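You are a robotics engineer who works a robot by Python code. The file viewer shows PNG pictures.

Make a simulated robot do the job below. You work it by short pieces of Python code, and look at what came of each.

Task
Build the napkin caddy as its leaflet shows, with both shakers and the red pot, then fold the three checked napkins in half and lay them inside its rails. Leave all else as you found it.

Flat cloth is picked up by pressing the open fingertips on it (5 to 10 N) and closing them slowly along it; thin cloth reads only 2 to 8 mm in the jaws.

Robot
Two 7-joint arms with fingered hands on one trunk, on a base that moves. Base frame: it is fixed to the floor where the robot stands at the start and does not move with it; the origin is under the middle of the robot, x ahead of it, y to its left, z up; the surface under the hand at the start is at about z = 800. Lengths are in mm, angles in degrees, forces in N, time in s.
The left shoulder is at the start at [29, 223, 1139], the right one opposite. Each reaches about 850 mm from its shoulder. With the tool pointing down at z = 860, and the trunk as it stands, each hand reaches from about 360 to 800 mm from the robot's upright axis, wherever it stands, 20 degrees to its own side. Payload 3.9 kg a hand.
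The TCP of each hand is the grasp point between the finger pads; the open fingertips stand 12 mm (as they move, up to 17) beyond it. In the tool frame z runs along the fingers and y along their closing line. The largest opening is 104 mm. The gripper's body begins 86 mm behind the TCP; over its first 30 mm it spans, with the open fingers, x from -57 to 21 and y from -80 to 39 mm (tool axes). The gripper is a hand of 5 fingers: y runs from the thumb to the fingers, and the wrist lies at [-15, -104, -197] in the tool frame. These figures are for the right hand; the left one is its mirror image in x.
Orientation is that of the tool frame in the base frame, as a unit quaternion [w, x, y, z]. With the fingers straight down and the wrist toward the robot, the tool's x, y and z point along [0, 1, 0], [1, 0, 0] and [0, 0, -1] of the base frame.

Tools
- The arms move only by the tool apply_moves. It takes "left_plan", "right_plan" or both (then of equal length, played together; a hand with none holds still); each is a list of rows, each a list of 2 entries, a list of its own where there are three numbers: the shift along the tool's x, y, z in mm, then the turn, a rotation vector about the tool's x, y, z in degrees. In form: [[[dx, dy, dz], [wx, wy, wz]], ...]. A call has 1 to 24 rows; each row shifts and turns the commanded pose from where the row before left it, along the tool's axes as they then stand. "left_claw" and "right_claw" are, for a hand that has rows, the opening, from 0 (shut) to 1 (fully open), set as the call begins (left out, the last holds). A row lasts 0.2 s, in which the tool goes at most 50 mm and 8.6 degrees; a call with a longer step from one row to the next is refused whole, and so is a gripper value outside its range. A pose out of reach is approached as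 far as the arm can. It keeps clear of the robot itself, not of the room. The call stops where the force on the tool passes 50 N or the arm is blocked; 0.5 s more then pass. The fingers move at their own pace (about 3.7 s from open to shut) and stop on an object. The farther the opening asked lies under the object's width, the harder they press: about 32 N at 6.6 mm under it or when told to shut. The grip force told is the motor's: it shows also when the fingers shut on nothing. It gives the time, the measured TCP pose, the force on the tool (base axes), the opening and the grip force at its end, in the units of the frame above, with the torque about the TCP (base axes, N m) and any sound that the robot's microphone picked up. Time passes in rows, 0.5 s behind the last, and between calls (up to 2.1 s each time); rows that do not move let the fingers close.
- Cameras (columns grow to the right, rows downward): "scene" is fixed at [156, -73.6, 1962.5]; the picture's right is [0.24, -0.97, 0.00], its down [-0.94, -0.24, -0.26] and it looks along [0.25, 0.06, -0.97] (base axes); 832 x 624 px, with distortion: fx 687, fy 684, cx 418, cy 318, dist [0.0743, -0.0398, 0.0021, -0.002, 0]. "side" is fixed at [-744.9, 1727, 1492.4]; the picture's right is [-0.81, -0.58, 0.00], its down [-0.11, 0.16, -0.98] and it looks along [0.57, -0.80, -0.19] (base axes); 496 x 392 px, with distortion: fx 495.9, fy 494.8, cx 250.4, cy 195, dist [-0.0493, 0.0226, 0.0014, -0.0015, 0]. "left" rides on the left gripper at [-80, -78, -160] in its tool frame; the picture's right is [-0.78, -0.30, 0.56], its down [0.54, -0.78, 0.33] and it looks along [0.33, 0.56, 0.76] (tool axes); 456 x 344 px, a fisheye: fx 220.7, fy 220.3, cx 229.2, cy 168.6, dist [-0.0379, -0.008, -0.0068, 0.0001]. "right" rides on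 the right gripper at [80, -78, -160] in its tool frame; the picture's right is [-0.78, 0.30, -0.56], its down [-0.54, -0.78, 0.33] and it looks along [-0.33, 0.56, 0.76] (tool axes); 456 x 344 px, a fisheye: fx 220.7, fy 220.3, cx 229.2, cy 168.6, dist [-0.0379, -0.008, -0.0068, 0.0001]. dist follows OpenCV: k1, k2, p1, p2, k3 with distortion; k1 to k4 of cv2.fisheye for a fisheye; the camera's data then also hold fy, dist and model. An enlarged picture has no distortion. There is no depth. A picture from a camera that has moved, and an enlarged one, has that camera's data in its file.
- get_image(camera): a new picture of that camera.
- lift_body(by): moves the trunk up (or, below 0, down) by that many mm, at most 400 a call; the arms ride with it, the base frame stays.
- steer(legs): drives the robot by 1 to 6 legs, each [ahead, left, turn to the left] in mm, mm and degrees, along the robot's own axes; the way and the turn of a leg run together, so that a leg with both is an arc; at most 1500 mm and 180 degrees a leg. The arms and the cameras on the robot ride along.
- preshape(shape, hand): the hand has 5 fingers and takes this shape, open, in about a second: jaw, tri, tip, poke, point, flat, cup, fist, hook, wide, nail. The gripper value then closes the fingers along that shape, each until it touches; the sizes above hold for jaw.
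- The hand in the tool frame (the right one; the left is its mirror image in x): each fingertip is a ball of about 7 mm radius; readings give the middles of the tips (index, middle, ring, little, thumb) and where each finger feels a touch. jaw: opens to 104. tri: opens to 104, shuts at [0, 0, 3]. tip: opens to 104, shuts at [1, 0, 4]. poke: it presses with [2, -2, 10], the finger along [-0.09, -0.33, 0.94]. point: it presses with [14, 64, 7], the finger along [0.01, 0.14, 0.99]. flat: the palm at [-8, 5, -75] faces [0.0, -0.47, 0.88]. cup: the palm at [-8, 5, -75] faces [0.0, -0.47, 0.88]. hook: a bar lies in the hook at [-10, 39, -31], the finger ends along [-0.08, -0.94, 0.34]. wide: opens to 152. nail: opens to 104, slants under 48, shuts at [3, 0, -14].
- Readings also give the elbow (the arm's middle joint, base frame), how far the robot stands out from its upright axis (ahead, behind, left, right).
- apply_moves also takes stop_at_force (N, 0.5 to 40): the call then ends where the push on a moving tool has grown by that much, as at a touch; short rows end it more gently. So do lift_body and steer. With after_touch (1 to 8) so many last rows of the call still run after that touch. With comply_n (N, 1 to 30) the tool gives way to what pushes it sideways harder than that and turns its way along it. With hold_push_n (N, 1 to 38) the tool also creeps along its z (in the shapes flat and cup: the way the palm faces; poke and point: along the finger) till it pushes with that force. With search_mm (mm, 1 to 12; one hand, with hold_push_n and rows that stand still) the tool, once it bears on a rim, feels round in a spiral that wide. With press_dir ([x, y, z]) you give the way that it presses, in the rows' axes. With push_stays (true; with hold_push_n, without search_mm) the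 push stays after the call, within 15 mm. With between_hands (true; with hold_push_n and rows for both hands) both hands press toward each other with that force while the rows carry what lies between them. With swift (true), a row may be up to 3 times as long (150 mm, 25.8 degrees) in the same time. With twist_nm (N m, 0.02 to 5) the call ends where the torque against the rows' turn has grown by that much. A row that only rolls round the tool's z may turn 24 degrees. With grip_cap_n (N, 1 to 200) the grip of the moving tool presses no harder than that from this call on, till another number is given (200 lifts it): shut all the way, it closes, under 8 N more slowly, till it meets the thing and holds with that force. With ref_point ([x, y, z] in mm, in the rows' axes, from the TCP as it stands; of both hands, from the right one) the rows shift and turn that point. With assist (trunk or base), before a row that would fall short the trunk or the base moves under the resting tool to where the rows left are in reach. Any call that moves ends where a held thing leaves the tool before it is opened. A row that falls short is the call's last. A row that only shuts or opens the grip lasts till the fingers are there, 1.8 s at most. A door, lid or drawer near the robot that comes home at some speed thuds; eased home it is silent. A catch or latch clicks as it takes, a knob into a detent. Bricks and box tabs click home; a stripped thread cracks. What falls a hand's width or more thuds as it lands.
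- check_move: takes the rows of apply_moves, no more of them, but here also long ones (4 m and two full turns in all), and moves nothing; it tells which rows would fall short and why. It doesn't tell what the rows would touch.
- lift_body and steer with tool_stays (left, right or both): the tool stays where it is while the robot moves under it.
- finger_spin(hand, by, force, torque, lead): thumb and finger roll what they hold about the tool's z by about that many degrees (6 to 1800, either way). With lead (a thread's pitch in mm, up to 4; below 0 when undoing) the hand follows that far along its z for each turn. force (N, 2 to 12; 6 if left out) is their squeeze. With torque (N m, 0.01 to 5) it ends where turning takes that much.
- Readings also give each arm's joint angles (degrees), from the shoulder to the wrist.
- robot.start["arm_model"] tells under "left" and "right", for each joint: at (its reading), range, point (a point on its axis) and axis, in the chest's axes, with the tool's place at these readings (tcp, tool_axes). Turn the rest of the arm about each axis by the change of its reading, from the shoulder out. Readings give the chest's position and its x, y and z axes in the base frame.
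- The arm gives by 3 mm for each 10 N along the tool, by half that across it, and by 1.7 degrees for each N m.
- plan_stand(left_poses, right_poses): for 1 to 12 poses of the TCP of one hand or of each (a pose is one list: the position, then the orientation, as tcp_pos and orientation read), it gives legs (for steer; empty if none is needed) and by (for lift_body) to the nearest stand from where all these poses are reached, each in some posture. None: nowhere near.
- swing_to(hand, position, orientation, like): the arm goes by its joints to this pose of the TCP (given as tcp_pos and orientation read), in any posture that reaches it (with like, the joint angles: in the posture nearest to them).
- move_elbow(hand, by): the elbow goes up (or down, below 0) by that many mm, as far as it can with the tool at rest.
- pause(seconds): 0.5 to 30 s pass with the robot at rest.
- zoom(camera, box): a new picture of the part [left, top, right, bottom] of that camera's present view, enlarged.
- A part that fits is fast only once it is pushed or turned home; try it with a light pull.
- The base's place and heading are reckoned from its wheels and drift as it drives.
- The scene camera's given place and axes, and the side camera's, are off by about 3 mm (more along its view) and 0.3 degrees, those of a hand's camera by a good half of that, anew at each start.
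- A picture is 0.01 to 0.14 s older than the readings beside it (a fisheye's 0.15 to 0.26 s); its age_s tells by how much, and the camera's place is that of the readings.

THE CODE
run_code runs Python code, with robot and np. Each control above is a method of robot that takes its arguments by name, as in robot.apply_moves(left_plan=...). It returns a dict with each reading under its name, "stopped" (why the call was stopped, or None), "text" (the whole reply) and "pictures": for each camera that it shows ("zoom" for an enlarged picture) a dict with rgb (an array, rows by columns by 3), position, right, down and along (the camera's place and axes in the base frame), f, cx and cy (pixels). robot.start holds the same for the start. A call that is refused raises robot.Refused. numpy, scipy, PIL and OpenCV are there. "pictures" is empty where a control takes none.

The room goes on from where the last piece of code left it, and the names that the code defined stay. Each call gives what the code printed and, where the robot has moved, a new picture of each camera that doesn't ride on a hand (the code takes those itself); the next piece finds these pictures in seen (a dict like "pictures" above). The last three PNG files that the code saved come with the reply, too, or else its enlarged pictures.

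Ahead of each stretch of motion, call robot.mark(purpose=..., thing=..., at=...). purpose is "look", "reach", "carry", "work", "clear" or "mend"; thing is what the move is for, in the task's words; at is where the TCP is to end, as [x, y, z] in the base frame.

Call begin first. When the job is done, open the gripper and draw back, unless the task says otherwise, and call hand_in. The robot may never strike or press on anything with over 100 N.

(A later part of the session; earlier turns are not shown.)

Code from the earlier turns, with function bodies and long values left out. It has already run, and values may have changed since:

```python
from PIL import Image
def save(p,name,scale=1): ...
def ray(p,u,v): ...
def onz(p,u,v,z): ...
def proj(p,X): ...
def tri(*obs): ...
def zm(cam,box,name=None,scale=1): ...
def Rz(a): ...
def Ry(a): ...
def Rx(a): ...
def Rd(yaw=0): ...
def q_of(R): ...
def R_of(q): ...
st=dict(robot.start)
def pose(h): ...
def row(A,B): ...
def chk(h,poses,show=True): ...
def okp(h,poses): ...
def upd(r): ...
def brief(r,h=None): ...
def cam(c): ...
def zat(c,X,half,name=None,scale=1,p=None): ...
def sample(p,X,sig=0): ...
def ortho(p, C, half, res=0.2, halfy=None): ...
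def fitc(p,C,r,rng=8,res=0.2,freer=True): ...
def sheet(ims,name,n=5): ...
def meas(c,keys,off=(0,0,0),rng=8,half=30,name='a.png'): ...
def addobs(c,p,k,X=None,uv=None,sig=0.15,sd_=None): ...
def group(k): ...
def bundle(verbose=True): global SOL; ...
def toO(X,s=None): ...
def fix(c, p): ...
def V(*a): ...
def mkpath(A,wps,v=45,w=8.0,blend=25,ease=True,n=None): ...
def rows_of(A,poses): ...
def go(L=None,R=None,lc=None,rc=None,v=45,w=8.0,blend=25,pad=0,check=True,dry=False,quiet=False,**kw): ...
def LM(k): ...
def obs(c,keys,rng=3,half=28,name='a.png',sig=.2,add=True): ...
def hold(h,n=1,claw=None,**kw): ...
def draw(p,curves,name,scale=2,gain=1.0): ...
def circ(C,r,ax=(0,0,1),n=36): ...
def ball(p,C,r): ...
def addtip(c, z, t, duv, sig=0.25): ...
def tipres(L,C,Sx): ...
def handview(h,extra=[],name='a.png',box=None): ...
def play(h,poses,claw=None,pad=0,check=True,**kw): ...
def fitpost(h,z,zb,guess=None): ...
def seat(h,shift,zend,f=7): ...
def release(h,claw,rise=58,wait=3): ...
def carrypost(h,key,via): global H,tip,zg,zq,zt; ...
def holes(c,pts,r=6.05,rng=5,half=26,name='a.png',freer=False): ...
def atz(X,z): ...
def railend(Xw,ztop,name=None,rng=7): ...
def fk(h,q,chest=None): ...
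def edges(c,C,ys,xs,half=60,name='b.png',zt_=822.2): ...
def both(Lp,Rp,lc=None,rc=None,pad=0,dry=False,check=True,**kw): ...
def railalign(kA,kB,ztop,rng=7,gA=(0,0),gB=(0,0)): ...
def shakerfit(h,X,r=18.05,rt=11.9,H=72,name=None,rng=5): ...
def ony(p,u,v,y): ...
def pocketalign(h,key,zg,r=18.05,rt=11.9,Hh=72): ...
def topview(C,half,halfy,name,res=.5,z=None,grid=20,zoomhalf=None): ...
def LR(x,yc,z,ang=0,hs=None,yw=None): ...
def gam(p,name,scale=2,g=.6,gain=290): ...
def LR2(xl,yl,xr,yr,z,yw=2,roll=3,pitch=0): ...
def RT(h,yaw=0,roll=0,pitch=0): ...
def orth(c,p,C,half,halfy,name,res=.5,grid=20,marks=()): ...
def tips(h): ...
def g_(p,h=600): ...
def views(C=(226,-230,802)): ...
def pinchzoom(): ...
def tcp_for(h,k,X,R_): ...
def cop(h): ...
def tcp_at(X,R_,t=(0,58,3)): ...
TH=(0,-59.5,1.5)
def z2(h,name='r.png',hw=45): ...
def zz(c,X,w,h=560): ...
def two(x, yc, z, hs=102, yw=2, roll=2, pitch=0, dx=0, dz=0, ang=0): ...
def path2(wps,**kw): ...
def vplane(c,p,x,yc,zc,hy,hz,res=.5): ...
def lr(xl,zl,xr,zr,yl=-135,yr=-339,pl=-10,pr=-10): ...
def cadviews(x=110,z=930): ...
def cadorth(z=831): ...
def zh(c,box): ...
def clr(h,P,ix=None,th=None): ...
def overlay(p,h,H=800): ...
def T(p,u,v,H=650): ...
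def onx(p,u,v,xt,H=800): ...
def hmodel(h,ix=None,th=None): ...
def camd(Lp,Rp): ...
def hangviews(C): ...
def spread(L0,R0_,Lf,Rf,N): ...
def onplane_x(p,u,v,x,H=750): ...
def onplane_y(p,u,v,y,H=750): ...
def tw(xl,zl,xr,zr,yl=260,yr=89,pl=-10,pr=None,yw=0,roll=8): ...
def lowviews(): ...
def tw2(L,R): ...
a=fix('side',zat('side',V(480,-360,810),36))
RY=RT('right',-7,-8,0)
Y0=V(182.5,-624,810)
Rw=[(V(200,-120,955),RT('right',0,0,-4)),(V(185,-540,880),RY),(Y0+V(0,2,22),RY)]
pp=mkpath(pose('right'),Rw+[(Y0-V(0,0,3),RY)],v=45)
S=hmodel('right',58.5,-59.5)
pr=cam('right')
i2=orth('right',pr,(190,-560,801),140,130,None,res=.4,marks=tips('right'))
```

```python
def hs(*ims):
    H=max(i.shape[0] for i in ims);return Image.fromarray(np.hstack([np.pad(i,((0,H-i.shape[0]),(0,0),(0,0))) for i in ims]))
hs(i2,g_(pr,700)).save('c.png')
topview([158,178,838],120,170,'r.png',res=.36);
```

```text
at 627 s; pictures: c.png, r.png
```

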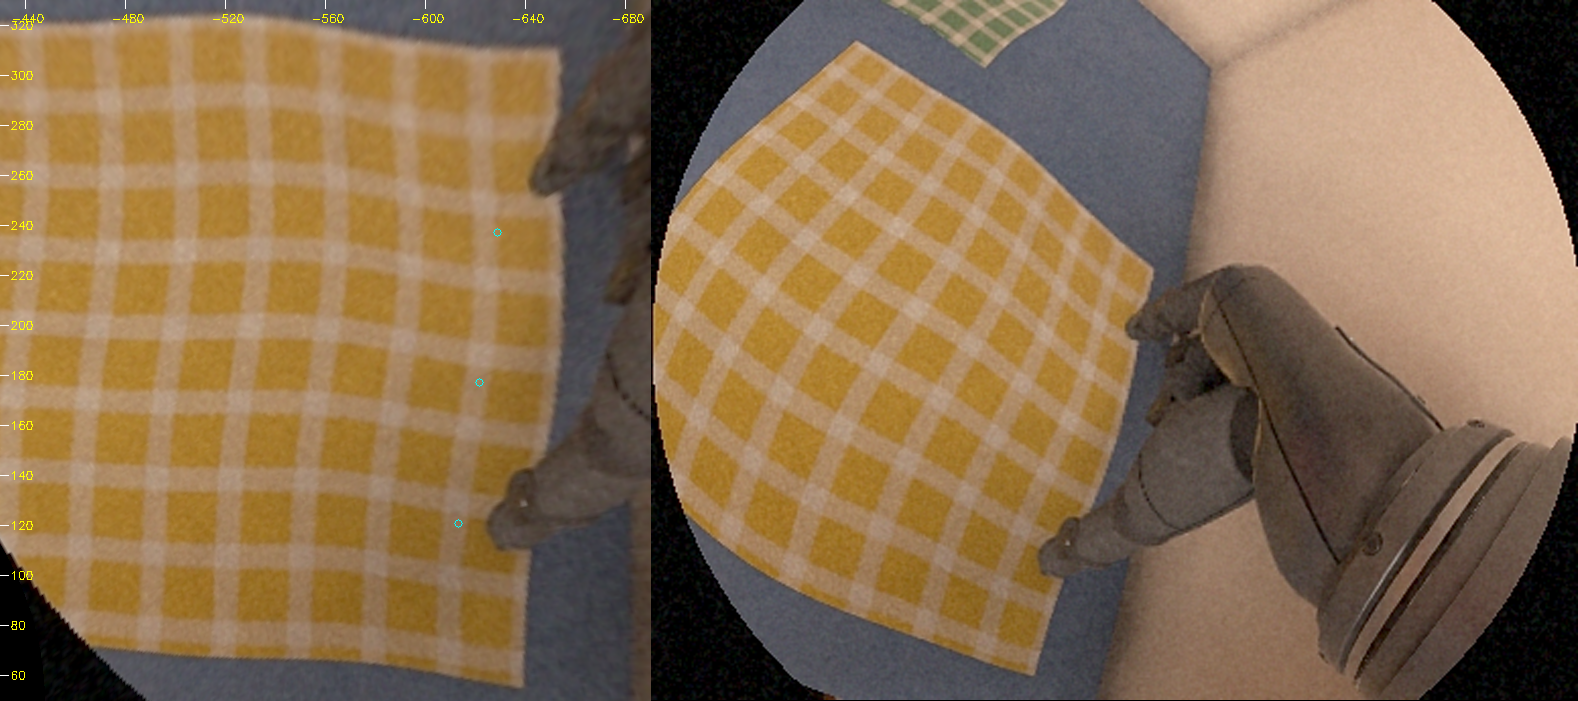

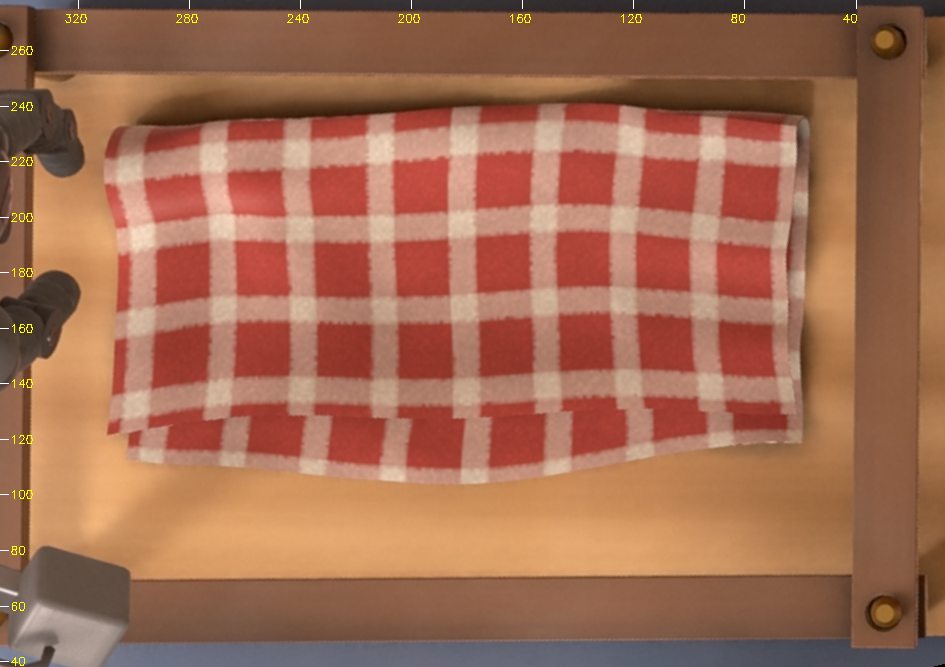

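```python
RY=RT('right',-7,-8,-1)
Y0=V(184.5,-623,811)
go(R=[(Y0,RY)],v=12)
robot.mark(purpose='work',thing='yellow checked napkin',at=[184.5,-623,809])
pd=[float(x) for x in RY.T@V(0,0,-1)]
r=hold('right',4,hold_push_n=6,press_dir=pd);print(tips('right'))
r=hold('right',7,claw=.63,hold_push_n=6,press_dir=pd,grip_cap_n=12);print(tips('right'))
def pleatview(C):
    b=fix('right',zm('right',[120,130,320,330])); c=fix('scene',zat('scene',C,42))
    hs(g_(b,750),g_(c,750)).save('c.png');return b,c
b,c=pleatview(V(195,-600,815))
```

```text
right pos [184.5, -623.4, 811.0] F [-0.1, 0.3, 0.2] T [0.03, 0.01, -0.01] open 104.1 grip 0.1 q [94.3, 80.5, -115.0, 74.3, 84.0, -28.5, 6.6] elbow [-195.0, -543.0, 1128.0]
t 628.1 stopped None base [-302.7, 1.6, 0.8] chest [-312.5, -2.5, 1137.9]
  > right joints allow a turn about the tool's z of: [0.0, 0.0]
right pos [184.6, -622.0, 809.8] F [0.0, -0.5, 5.5] T [0.01, 0.35, 0.04] open 98.3 grip 0.1 q [94.0, 80.1, -115.0, 74.0, 84.4, -28.5, 6.3] elbow [-193.0, -543.0, 1127.0]
t 629.4 stopped None base [-302.7, 1.6, 0.7] chest [-313.0, -1.7, 1137.9]
  > right joints allow a turn about the tool's z of: [0.0, 0.0]
[[-0.3, 57.3, 2.5], [-8.0, -3.5, -48.6], [-25.0, -7.6, -54.5], [-35.9, -7.7, -61.8], [-0.7, -59.9, 0.7]]
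[array([ 241.47, -629.31,  808.24]), array([ 180.24, -622.67,  858.98]), array([ 125.03, -615.82,  808.29])]
right pos [185.0, -622.7, 813.0] F [1.4, -0.3, 1.8] T [0.02, 0.08, 0.01] open 67.3 grip 0.1 q [94.3, 80.5, -114.6, 74.2, 84.4, -29.4, 6.0] elbow [-194.0, -543.0, 1128.0]
t 631.9 stopped stopped in row 7 (right hand): the held thing left the tool; the commanded pose is now the measured one base [-302.6, 1.6, 0.8] chest [-312.1, -2.4, 1137.9]
  > right joints allow a turn about the tool's z of: [0.0, 0.0]
  > stopped in row 7 (right hand): the held thing left the tool; the commanded pose is now the measured one
[[0.1, 39.9, 4.4], [-9.4, -4.0, -46.6], [-25.2, -5.9, -55.5], [-37.6, -8.1, -62.0], [0.6, -41.7, 2.8]]
[array([ 224.61, -627.92,  809.07]), array([ 180.17, -625.03,  860.4 ]), array([ 143.65, -617.57,  809.68])]
at 632 s; pictures: scene, side, c.png
```

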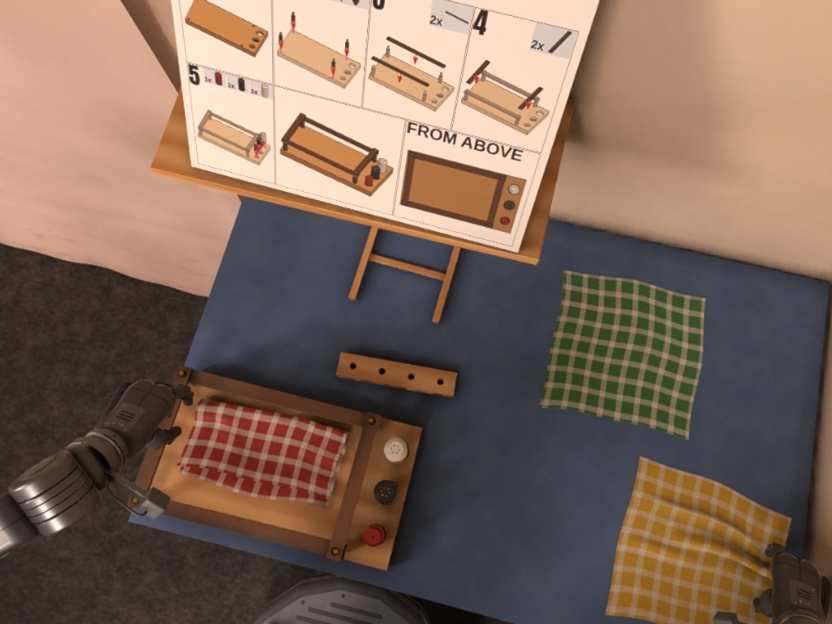

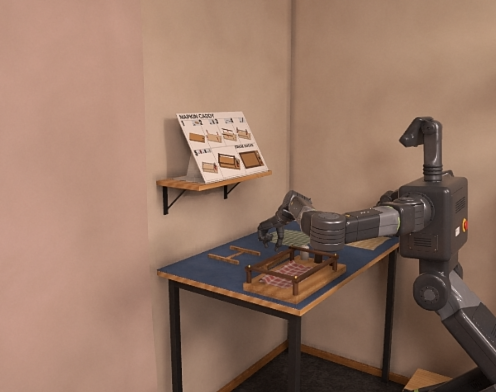

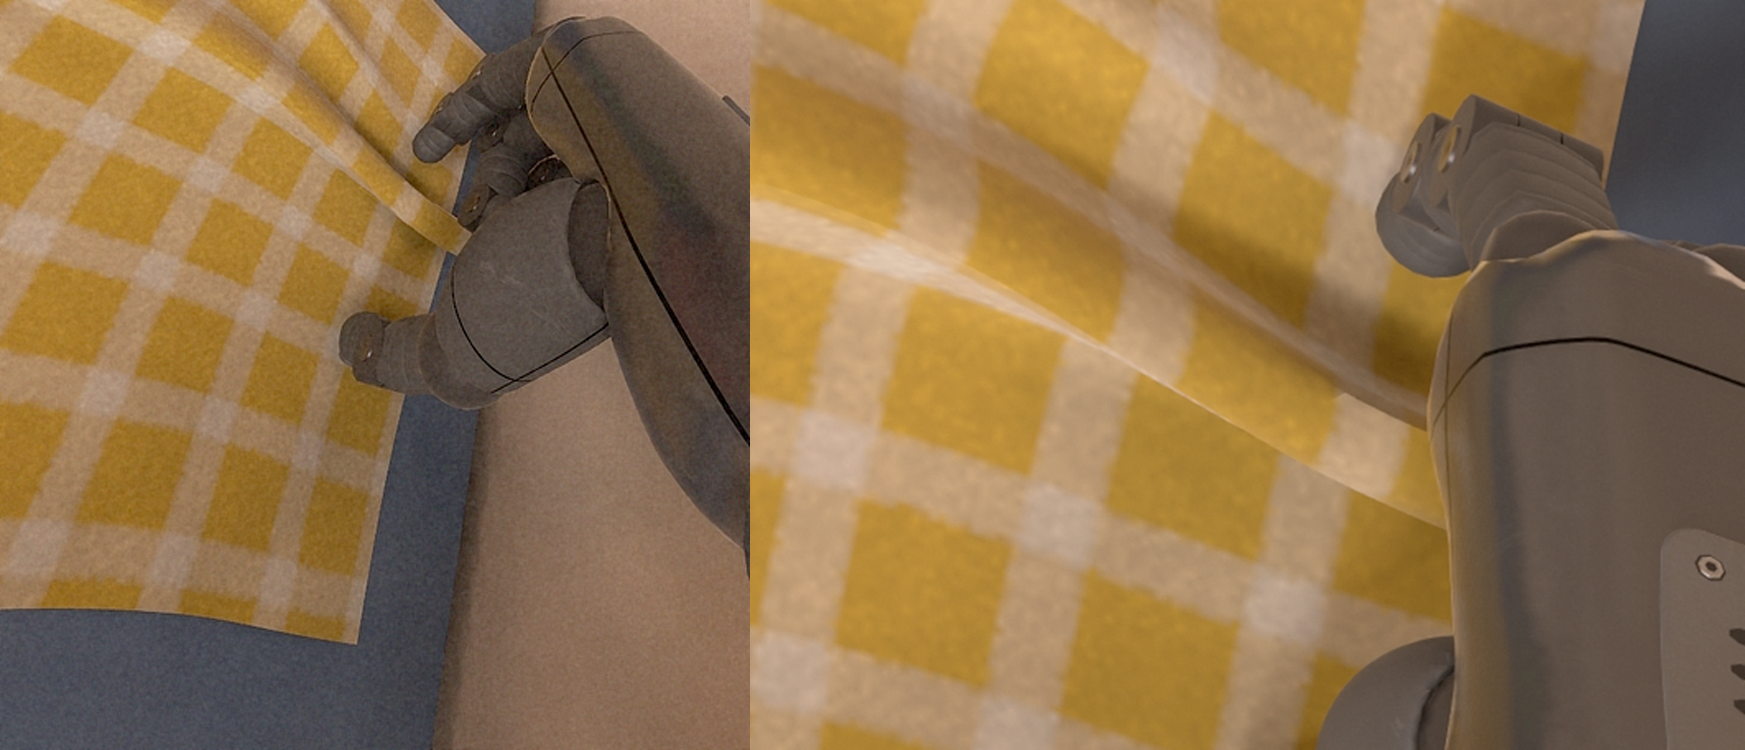

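```python
r=hold('right',7,claw=1,hold_push_n=5,press_dir=pd);print(tips('right'))
go(R=[(V(182.5,-623,820),RY)],v=12)
r=hold('right',5,claw=.66);print(tips('right'))
pr=cam('right')
i2=orth('right',pr,(190,-560,801),140,130,None,res=.4,marks=tips('right'))
hs(i2,g_(pr,700)).save('c.png')
```

```text
right pos [184.5, -622.1, 809.6] F [0.5, -0.5, 4.9] T [0.07, 0.3, 0.05] open 97.4 grip 0.0 q [93.7, 80.1, -114.6, 73.8, 84.7, -29.0, 6.0] elbow [-193.0, -543.0, 1127.0]
t 634.9 stopped None base [-302.7, 1.6, 0.8] chest [-312.8, -1.9, 1137.9]
  > right joints allow a turn about the tool's z of: [0.0, 0.0]
[[1.4, 58.7, 1.8], [-9.4, -4.0, -46.6], [-24.6, -6.9, -54.5], [-36.2, -8.3, -62.0], [-1.5, -60.0, 0.9]]
[array([ 242.93, -627.92,  808.02]), array([ 179.86, -624.51,  857.02]), array([ 124.74, -616.59,  808.51])]
right pos [181.7, -623.7, 817.2] F [0.1, 0.1, -0.6] T [0.01, -0.03, 0.01] open 102.1 grip 0.1 q [94.4, 81.5, -113.9, 75.3, 83.4, -29.4, 6.3] elbow [-201.0, -545.0, 1128.0]
t 636.4 stopped None base [-302.7, 1.6, 0.8] chest [-312.7, -2.4, 1137.9]
  > right joints allow a turn about the tool's z of: [0.0, 0.0]
right pos [181.8, -624.0, 816.9] F [0.1, 0.1, -0.6] T [0.01, -0.02, 0.01] open 69.0 grip 0.1 q [94.4, 81.5, -113.9, 75.3, 83.4, -29.3, 6.3] elbow [-201.0, -545.0, 1128.0]
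t 638.4 stopped None base [-302.7, 1.6, 0.8] chest [-312.5, -2.5, 1137.9]
  > right joints allow a turn about the tool's z of: [0.0, 0.0]
[[0.4, 41.5, 3.4], [-9.4, -4.0, -46.6], [-24.6, -6.9, -54.5], [-36.2, -8.3, -62.0], [-0.4, -42.2, 3.3]]
[array([ 223.07, -628.96,  814.41]), array([ 176.44, -626.17,  864.26]), array([ 139.87, -619.91,  812.74])]
at 638 s; pictures: scene, side, c.png
```

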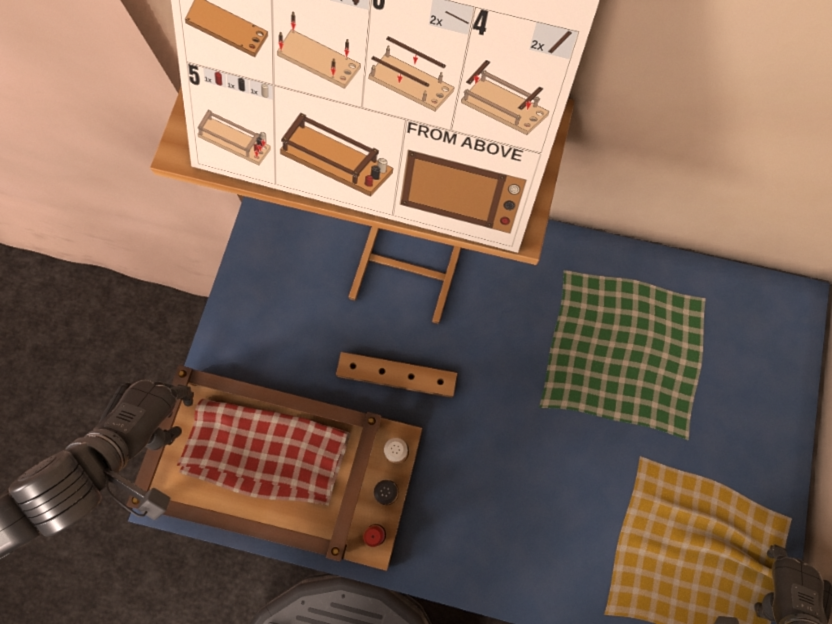

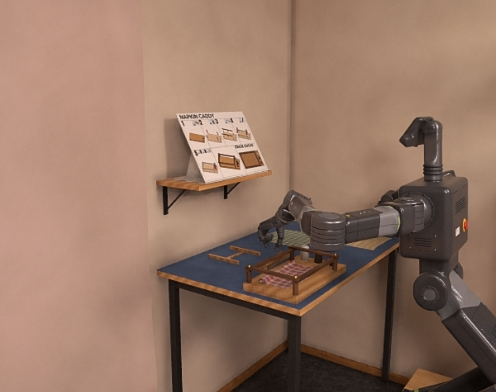

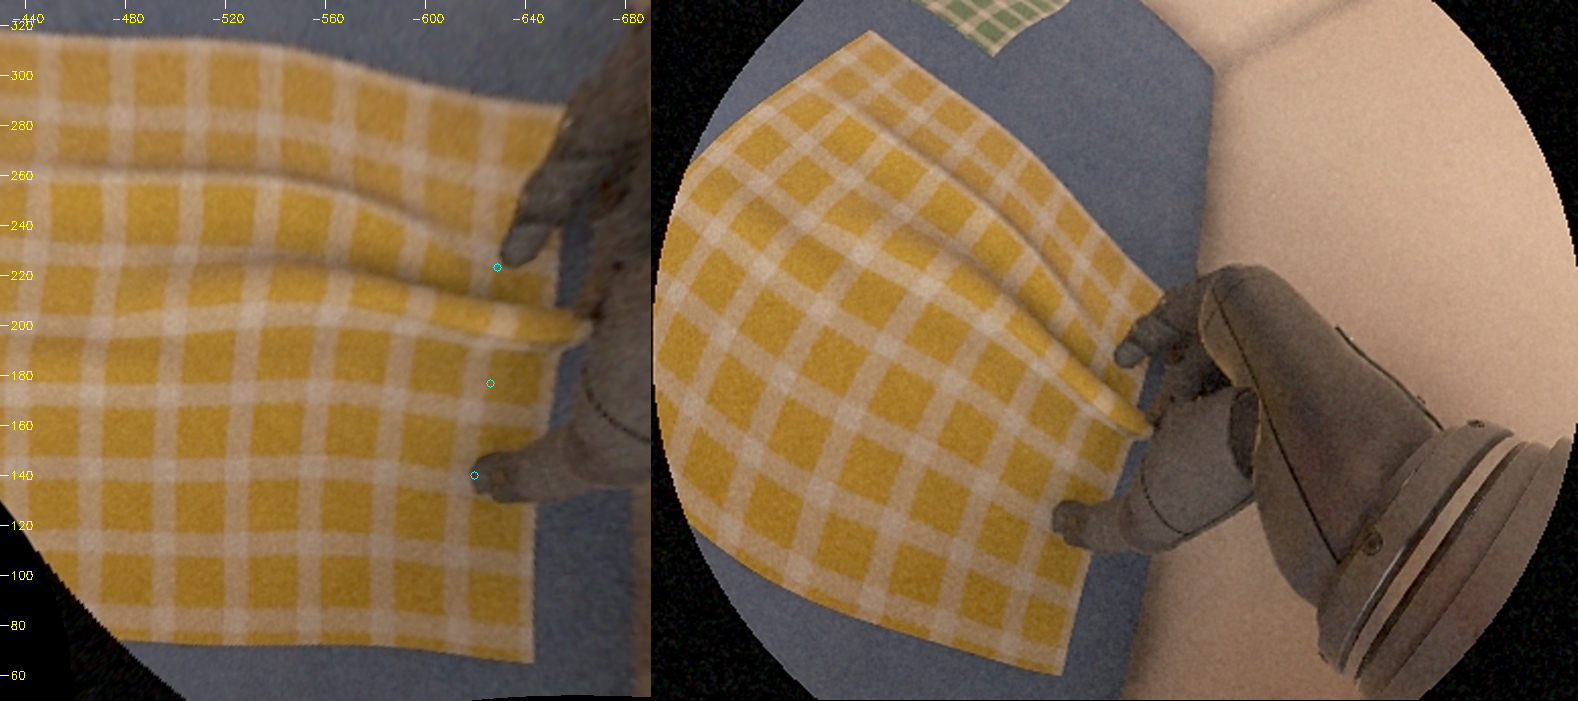

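```python
RY=RT('right',-7,-8,0)
go(R=[(V(183.5,-623,812),RY)],v=12,quiet=True)
pd=[float(x) for x in RY.T@V(0,0,-1)]
r=hold('right',5,hold_push_n=8,press_dir=pd);print(tips('right'))
p0=pose('right')
r=play('right',[(p0[0]+V(0,0,-.2*k),p0[1]) for k in range(1,7)],claw=1,pad=1);print(tips('right'))
pr=cam('right')
i2=orth('right',pr,(190,-560,801),140,130,None,res=.4,marks=tips('right'))
hs(i2,g_(pr,700)).save('c.png')
```

```text
right pos [184.0, -622.3, 812.2] F [-0.5, -1.2, 8.1] T [0.01, 0.06, -0.02] open 67.9 grip 0.0 q [93.5, 80.1, -113.9, 73.9, 84.0, -29.7, 6.9] elbow [-193.0, -543.0, 1127.0]
t 640.0 stopped None base [-302.7, 1.6, 0.7] chest [-313.5, -1.5, 1137.9]
  > right joints allow a turn about the tool's z of: [0.0, 0.0]
[[0.4, 41.5, 3.4], [-9.4, -4.0, -46.6], [-24.6, -6.9, -54.5], [-36.2, -8.3, -62.0], [-1.7, -43.1, 2.9]]
[array([ 225.18, -627.63,  809.08]), array([ 179.31, -624.67,  859.62]), array([ 141.  , -618.9 ,  809.24])]
right pos [185.6, -621.8, 810.8] F [2.8, 0.0, 7.2] T [-0.02, -0.17, -0.01] open 91.6 grip 0.0 q [93.0, 80.1, -113.6, 74.0, 83.6, -28.9, 7.2] elbow [-193.0, -543.0, 1126.0]
t 647.6 stopped None base [-302.7, 1.6, 0.8] chest [-313.0, -1.4, 1137.9]
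  > right joints allow a turn about the tool's z of: [0.0, 0.0]
[[0.0, 51.0, 4.1], [-9.4, -4.0, -46.6], [-24.6, -6.9, -54.5], [-36.2, -8.3, -62.0], [0.2, -57.9, 2.2]]
[array([ 236.17, -628.81,  807.48]), array([ 180.59, -624.08,  858.19]), array([ 128.19, -614.59,  807.76])]
at 649 s; pictures: scene, side, c.png
```

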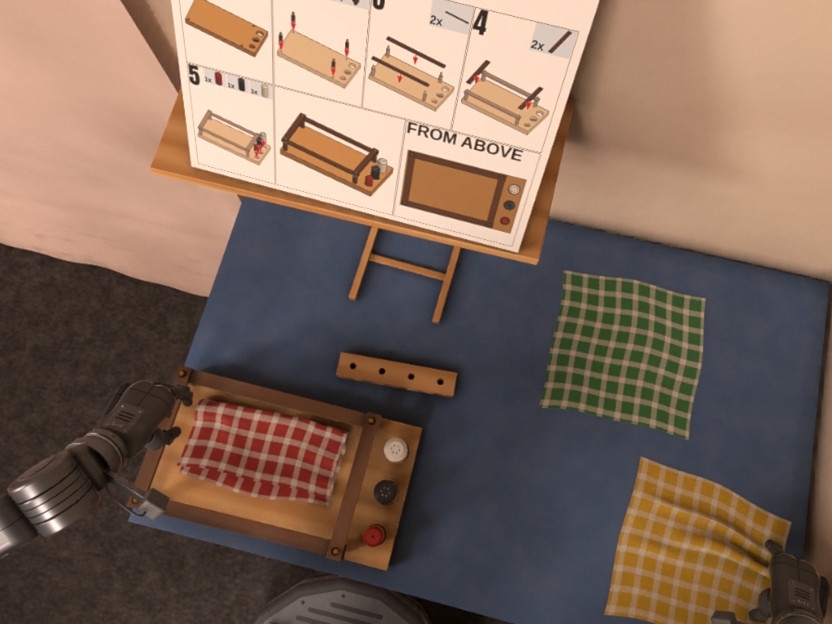

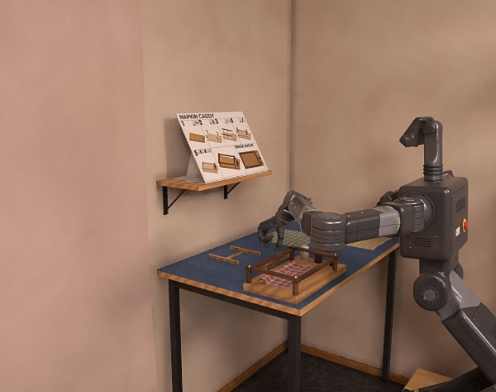

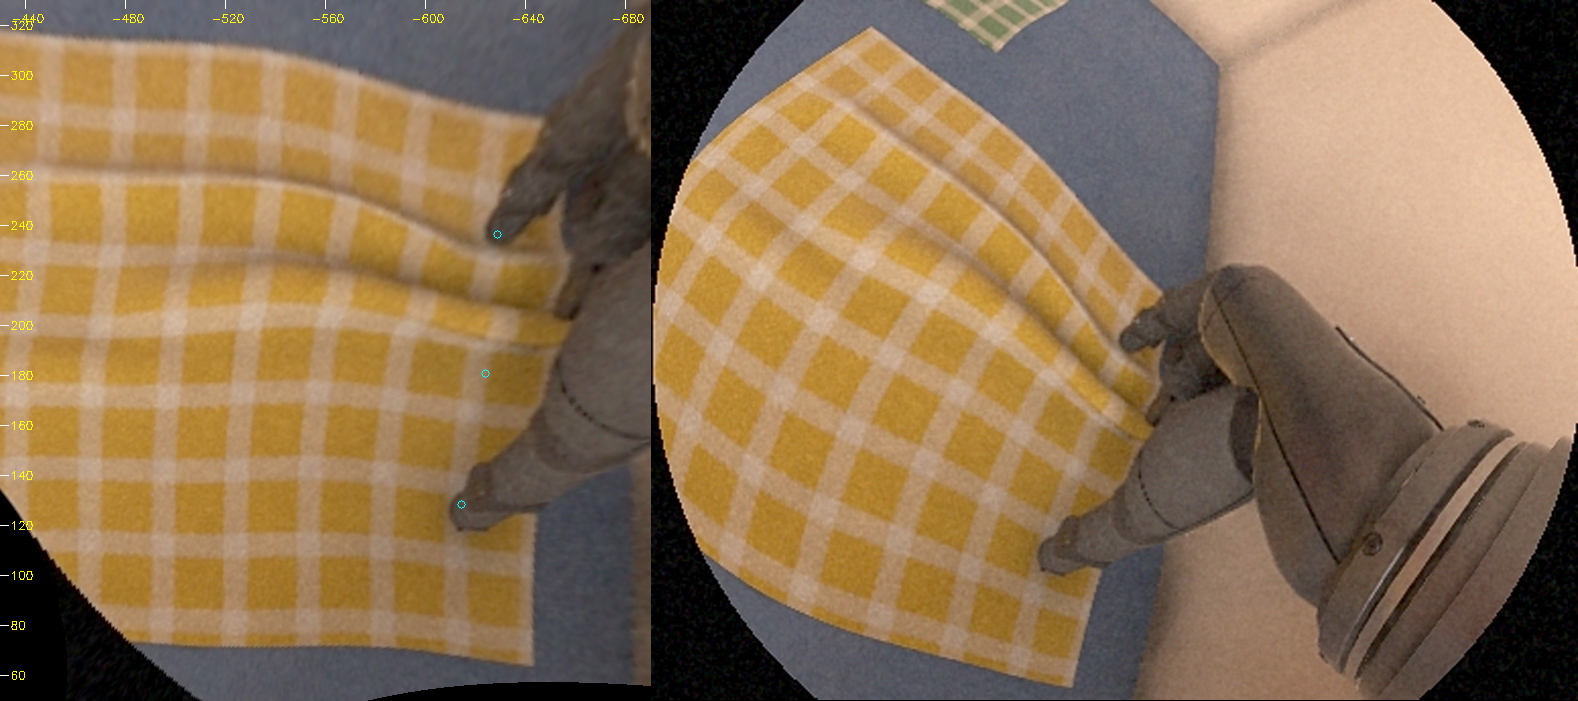

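```python
X=tips('right')[0]; IXn=np.array(st['right_fingertips'][0])
RP=RT('right',-7,-8,9)
d=Rz(-7)@V(1,0,0)
pd2=[float(x) for x in RP.T@V(0,0,-1)]
P1=[(tcp_at(X,RT('right',-7,-8,p),IXn),RT('right',-7,-8,p)) for p in (4,9)]
P2=[(tcp_at(X+d*k,RP,IXn),RP) for k in (4,11,18,25,31,35)]
r=play('right',P1+P2,pad=2,hold_push_n=4,press_dir=pd2);print(tips('right'))
pr=cam('right')
i2=orth('right',pr,(190,-560,801),140,130,None,res=.4,marks=tips('right'))
hs(i2,g_(pr,700)).save('c.png')
```

```text
right pos [219.6, -626.4, 820.2] F [-1.8, 0.5, 3.3] T [-0.07, -0.16, -0.02] open 91.1 grip 0.0 q [91.8, 67.6, -109.7, 55.6, 95.7, -43.6, -5.0] elbow [-125.0, -518.0, 1123.0]
t 653.3 stopped None base [-302.7, 1.6, 0.8] chest [-312.9, -1.8, 1137.9]
  > right joints allow a turn about the tool's z of: [100.0, -30.0]
[[0.2, 52.0, 4.0], [-9.4, -4.0, -46.6], [-24.6, -6.9, -54.5], [-36.2, -8.3, -62.0], [0.8, -59.8, 0.7]]
[array([ 269.68, -633.94,  807.75]), array([ 223.04, -629.39,  867.69]), array([ 161.17, -617.37,  829.2 ])]
at 654 s; pictures: scene, side, c.png
```

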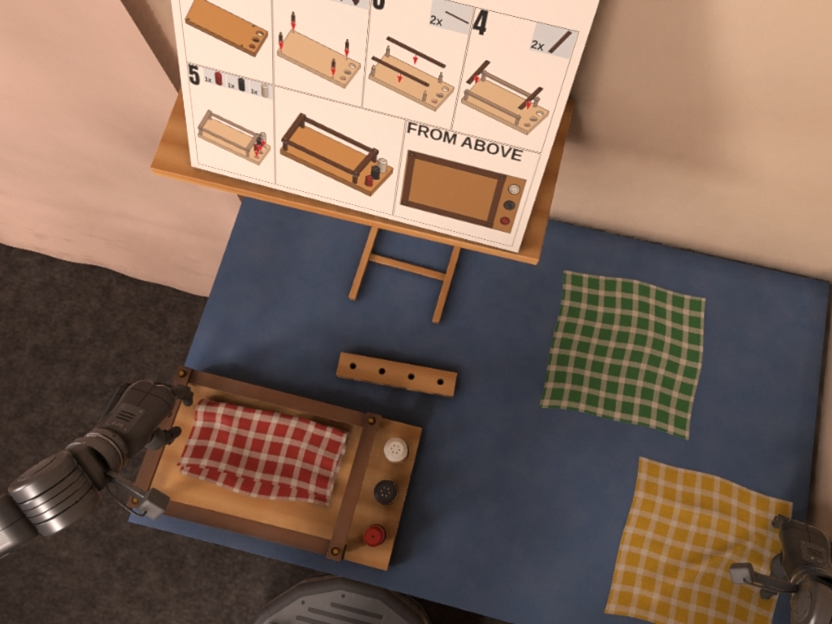

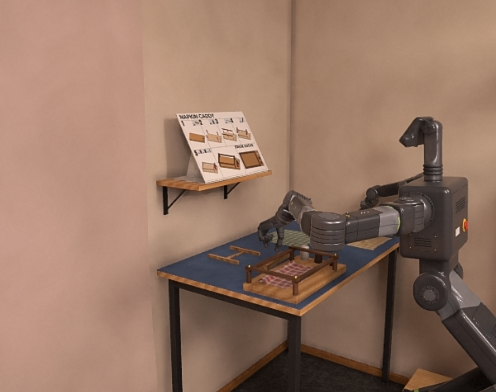

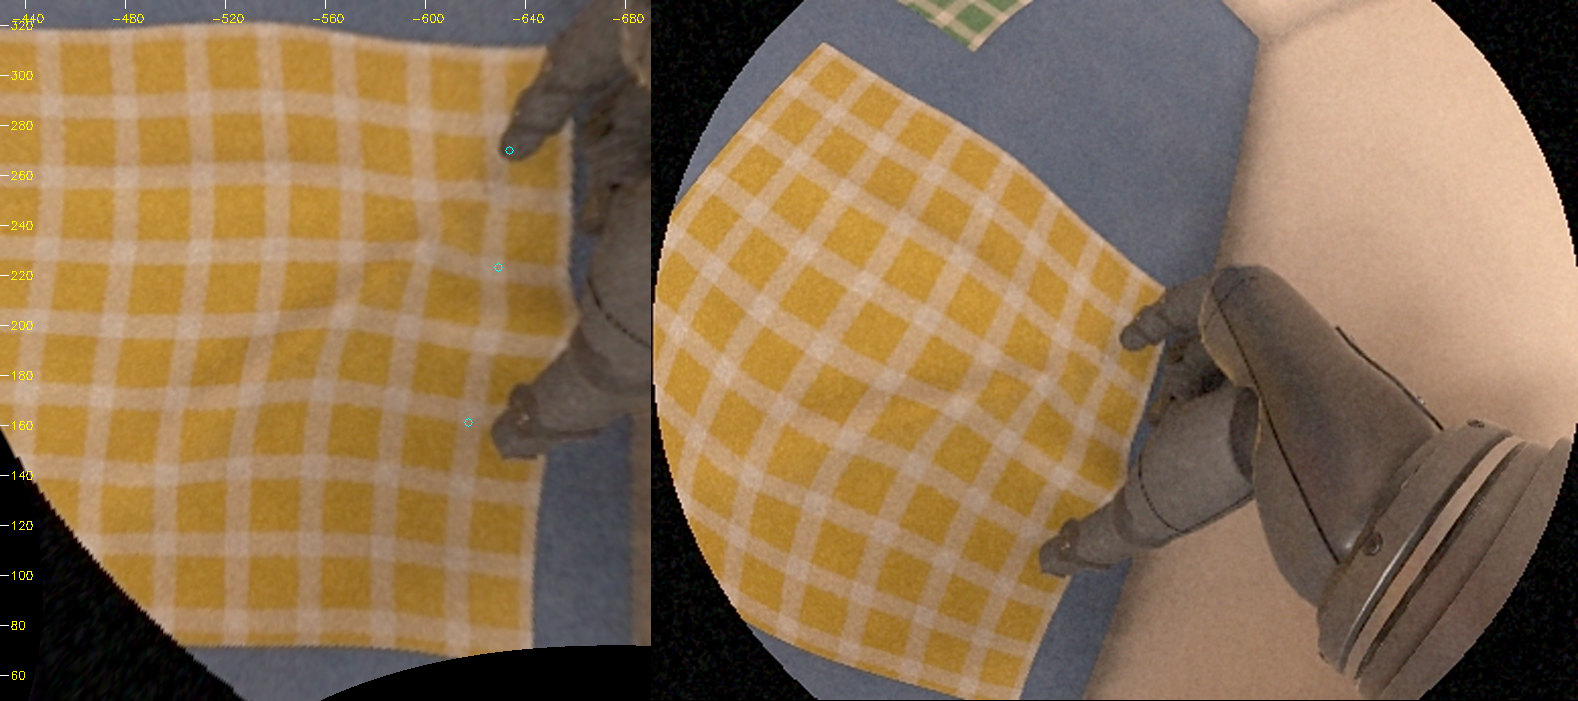

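```python
p0=pose('right')
go(R=[(p0[0]+V(0,0,14),p0[1])],v=14,quiet=True)
RY=RT('right',-7,-8,0)
go(R=[(V(200,-625,829),RT('right',-7,-8,3)),(V(183,-624,824),RY)],rc=.5,v=6,pad=2)
print(tips('right'))
pr=cam('right')
i2=orth('right',pr,(190,-590,801),100,90,None,res=.28,marks=tips('right'))
b=fix('right',zm('right',[170,150,300,280]))
hs(i2,g_(b,700)).save('c.png')
```

```text
right pos [182.9, -623.7, 824.1] F [0.1, 0.0, -0.3] T [0.03, 0.0, 0.02] open 51.0 grip 0.1 q [92.4, 81.3, -109.5, 74.7, 83.8, -32.9, 5.2] elbow [-199.0, -544.0, 1127.0]
t 660.4 stopped None base [-302.7, 1.6, 0.8] chest [-312.5, -2.5, 1137.9]
  > right joints allow a turn about the tool's z of: [0.0, 0.0]
[array([ 215.42, -627.94,  820.05]), array([ 178.65, -626.12,  871.56]), array([ 149.49, -620.03,  821.08])]
at 660 s; pictures: scene, side, c.png
```

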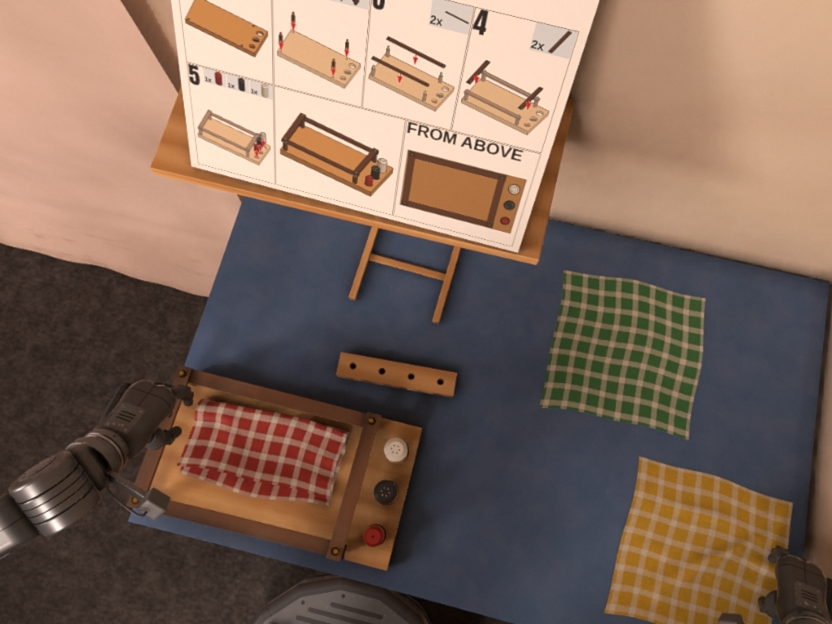

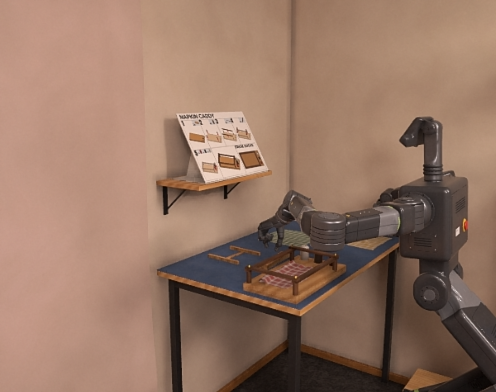

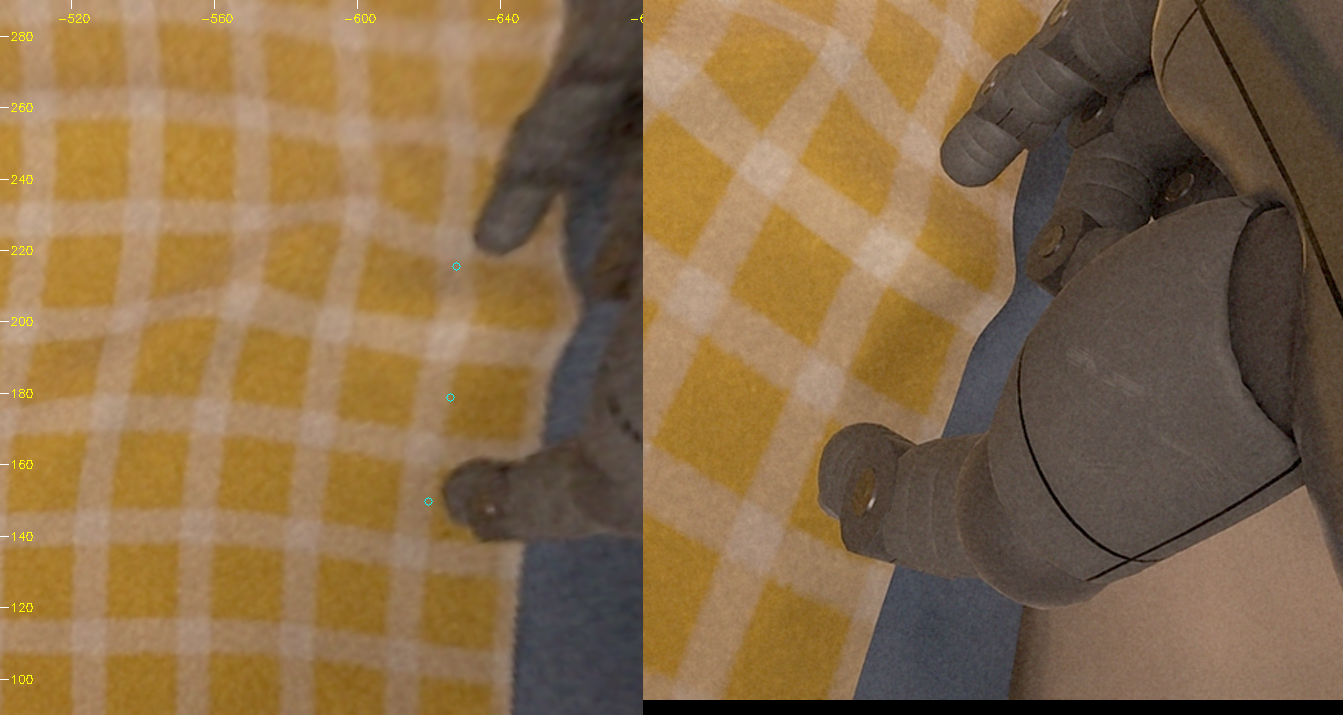

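```python
RY=RT('right',-7,-8,-.8)
go(R=[(V(183.5,-624,812.5),RY)],v=12,quiet=True)
pd=[float(x) for x in RY.T@V(0,0,-1)]
r=hold('right',4,hold_push_n=6,press_dir=pd);print(tips('right'))
r=hold('right',6,claw=.22,hold_push_n=6,press_dir=pd,grip_cap_n=12);print(tips('right'))
b,c=pleatview(V(195,-600,815))
pr=cam('right');i2=orth('right',pr,(190,-560,801),140,130,'r.png',res=.4,marks=tips('right'))
```

```text
right pos [183.7, -623.7, 813.2] F [0.1, -1.4, 6.4] T [0.02, 0.22, 0.07] open 52.2 grip 0.1 q [90.5, 80.7, -110.0, 74.1, 83.5, -29.8, 6.0] elbow [-196.0, -544.0, 1124.0]
t 662.5 stopped None base [-302.7, 1.6, 0.8] chest [-313.2, -1.9, 1137.9]
  > right joints allow a turn about the tool's z of: [0.0, 0.0]
[[0.3, 32.8, 4.0], [-9.4, -4.0, -46.6], [-24.6, -6.9, -54.5], [-37.4, -7.6, -61.1], [-0.5, -34.1, 3.0]]
[array([ 216.28, -627.93,  809.62]), array([ 178.79, -625.95,  860.6 ]), array([ 149.78, -620.49,  809.86])]
right pos [187.0, -622.6, 813.2] F [3.2, 0.0, 4.7] T [0.02, 0.05, 0.0] open 28.1 grip 0.0 q [90.3, 80.6, -109.8, 74.1, 83.4, -29.5, 6.4] elbow [-195.0, -543.0, 1124.0]
t 664.6 stopped stopped in row 6 (right hand): the held thing left the tool; the commanded pose is now the measured one base [-302.7, 1.6, 0.8] chest [-312.2, -2.0, 1137.9]
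  > right joints allow a turn about the tool's z of: [0.0, 0.0]
  > stopped in row 6 (right hand): the held thing left the tool; the commanded pose is now the measured one
[[-1.8, 24.8, 4.2], [-7.9, -3.9, -50.8], [-24.9, -8.1, -56.9], [-36.1, -8.5, -63.3], [-0.5, -18.7, 3.0]]
[array([ 211.41, -627.94,  809.78]), array([ 182.02, -622.85,  864.52]), array([ 168.39, -621.26,  809.93])]
at 665 s; pictures: scene, side, c.png, r.png
```

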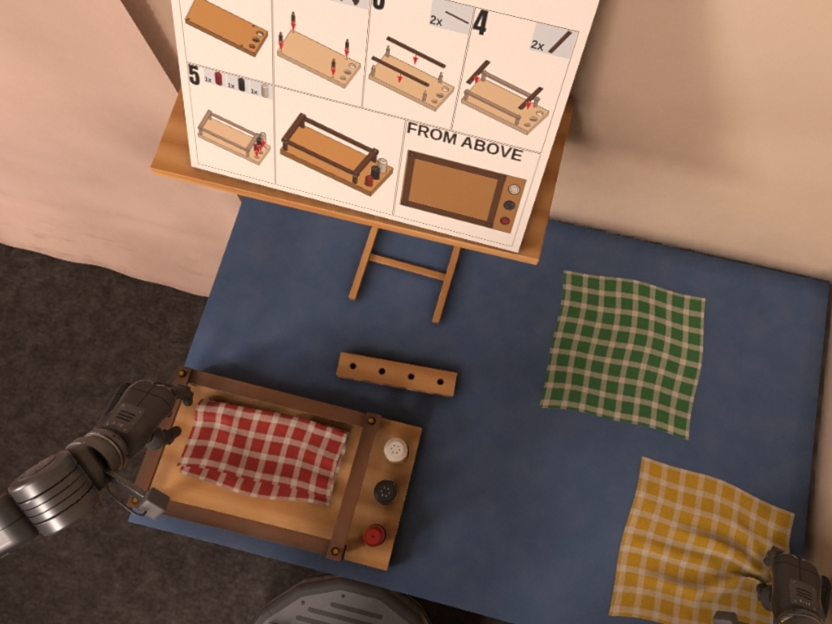

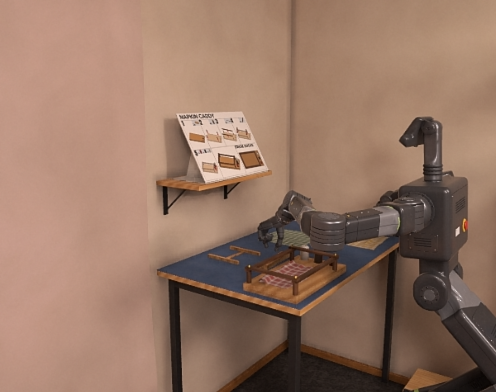

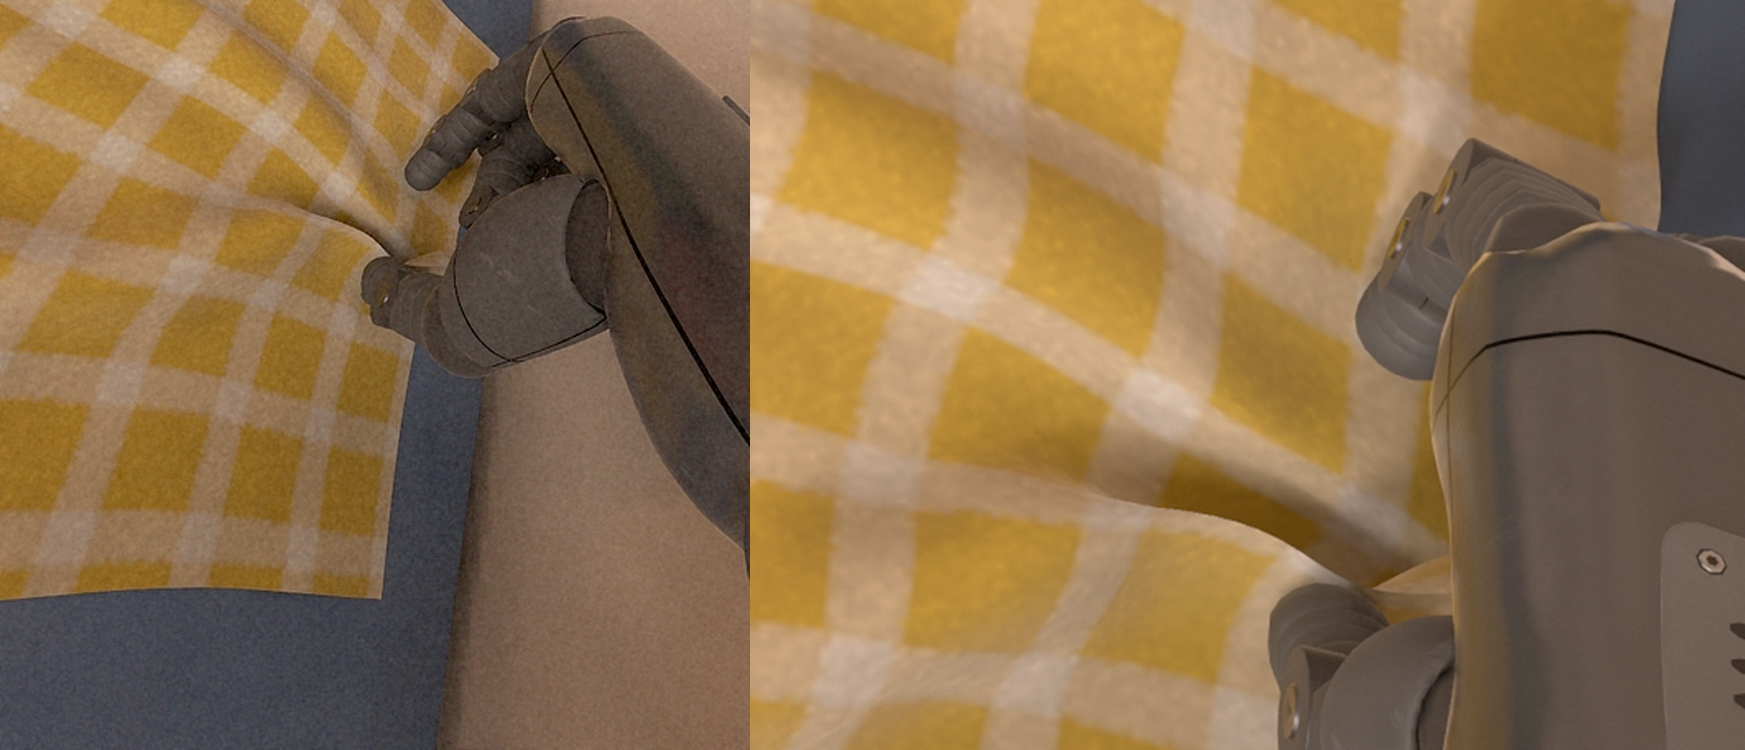

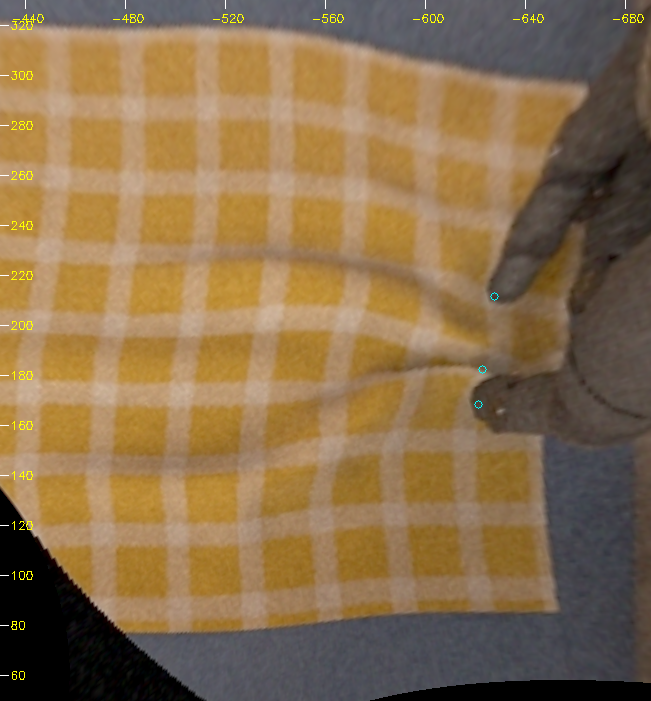

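```python
robot.mark(purpose='mend',thing='yellow checked napkin',at=[160,-625,822])
p0=pose('right')
RM=RT('right',-5,-8,-11)
T0=V(135,-620,808)
go(R=[(p0[0]+V(0,0,18),p0[1]),(tcp_at(T0+V(0,0,22),RM,TH),RM)],rc=1,v=8,pad=5,blend=6)
print(tips('right'),st['right_opening'])
THn=np.array(st['right_fingertips'][4])
go(R=[(tcp_at(T0+V(0,0,2),RM,THn),RM)],v=12,quiet=True)
pd2=[float(x) for x in RM.T@V(0,0,-1)]
r=hold('right',3,hold_push_n=4,press_dir=pd2);print(tips('right'))
p0=pose('right');d=Rz(-5)@V(-1,0,0)
r=play('right',[(p0[0]+d*k,p0[1]) for k in (4,11,18,25,32,37)],pad=2,hold_push_n=4,press_dir=pd2);print(tips('right'))
pr=cam('right');i2=orth('right',pr,(180,-560,801),140,130,None,res=.4,marks=tips('right'))
hs(i2,g_(pr,700)).save('c.png')
```

```text
right pos [190.5, -624.1, 840.2] F [0.0, -0.3, -0.7] T [0.06, -0.07, 0.05] open 96.9 grip 0.1 q [89.9, 86.0, -108.0, 79.4, 81.8, -20.3, 4.4] elbow [-226.0, -549.0, 1127.0]
t 667.0 stopped None base [-302.7, 1.6, 0.8] chest [-312.6, -2.5, 1137.9]
  > right joints allow a turn about the tool's z of: [0.0, 0.0]
[array([ 247.96, -628.36,  847.73]), array([ 178.15, -624.5 ,  886.36]), array([ 132.48, -620.79,  828.4 ])] 96.9
right pos [193.7, -622.5, 820.5] F [0.5, 0.1, 4.0] T [0.06, 0.19, 0.02] open 98.9 grip 0.0 q [87.2, 83.9, -108.9, 77.3, 82.0, -17.2, 5.4] elbow [-214.0, -547.0, 1123.0]
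t 670.4 stopped None base [-302.7, 1.7, 0.8] chest [-312.9, -1.8, 1137.9]
  > right joints allow a turn about the tool's z of: [0.0, 0.0]
[[-0.2, 58.0, 3.5], [-7.9, -3.4, -47.0], [-25.7, -8.0, -54.5], [-36.2, -7.7, -61.6], [-1.2, -58.5, 1.2]]
[array([ 251.2 , -626.7 ,  827.78]), array([ 181.56, -622.85,  866.71]), array([ 136.4 , -620.38,  808.76])]
right pos [157.0, -619.5, 820.9] F [1.1, 0.2, 3.8] T [0.12, 0.15, 0.02] open 102.9 grip 0.1 q [86.2, 90.3, -108.1, 84.7, 74.9, -16.8, 10.7] elbow [-251.0, -552.0, 1127.0]
t 672.5 stopped None base [-302.7, 1.7, 0.8] chest [-313.2, -1.7, 1137.9]
  > right joints allow a turn about the tool's z of: [0.0, 0.0]
[[-0.2, 58.0, 3.5], [-7.9, -3.4, -47.0], [-25.7, -8.0, -54.5], [-36.2, -7.7, -61.6], [0.6, -62.0, 1.3]]
[array([ 214.49, -623.69,  828.25]), array([ 144.8 , -619.92,  867.09]), array([  96.46, -615.41,  808.08])]
at 673 s; pictures: scene, side, c.png
```

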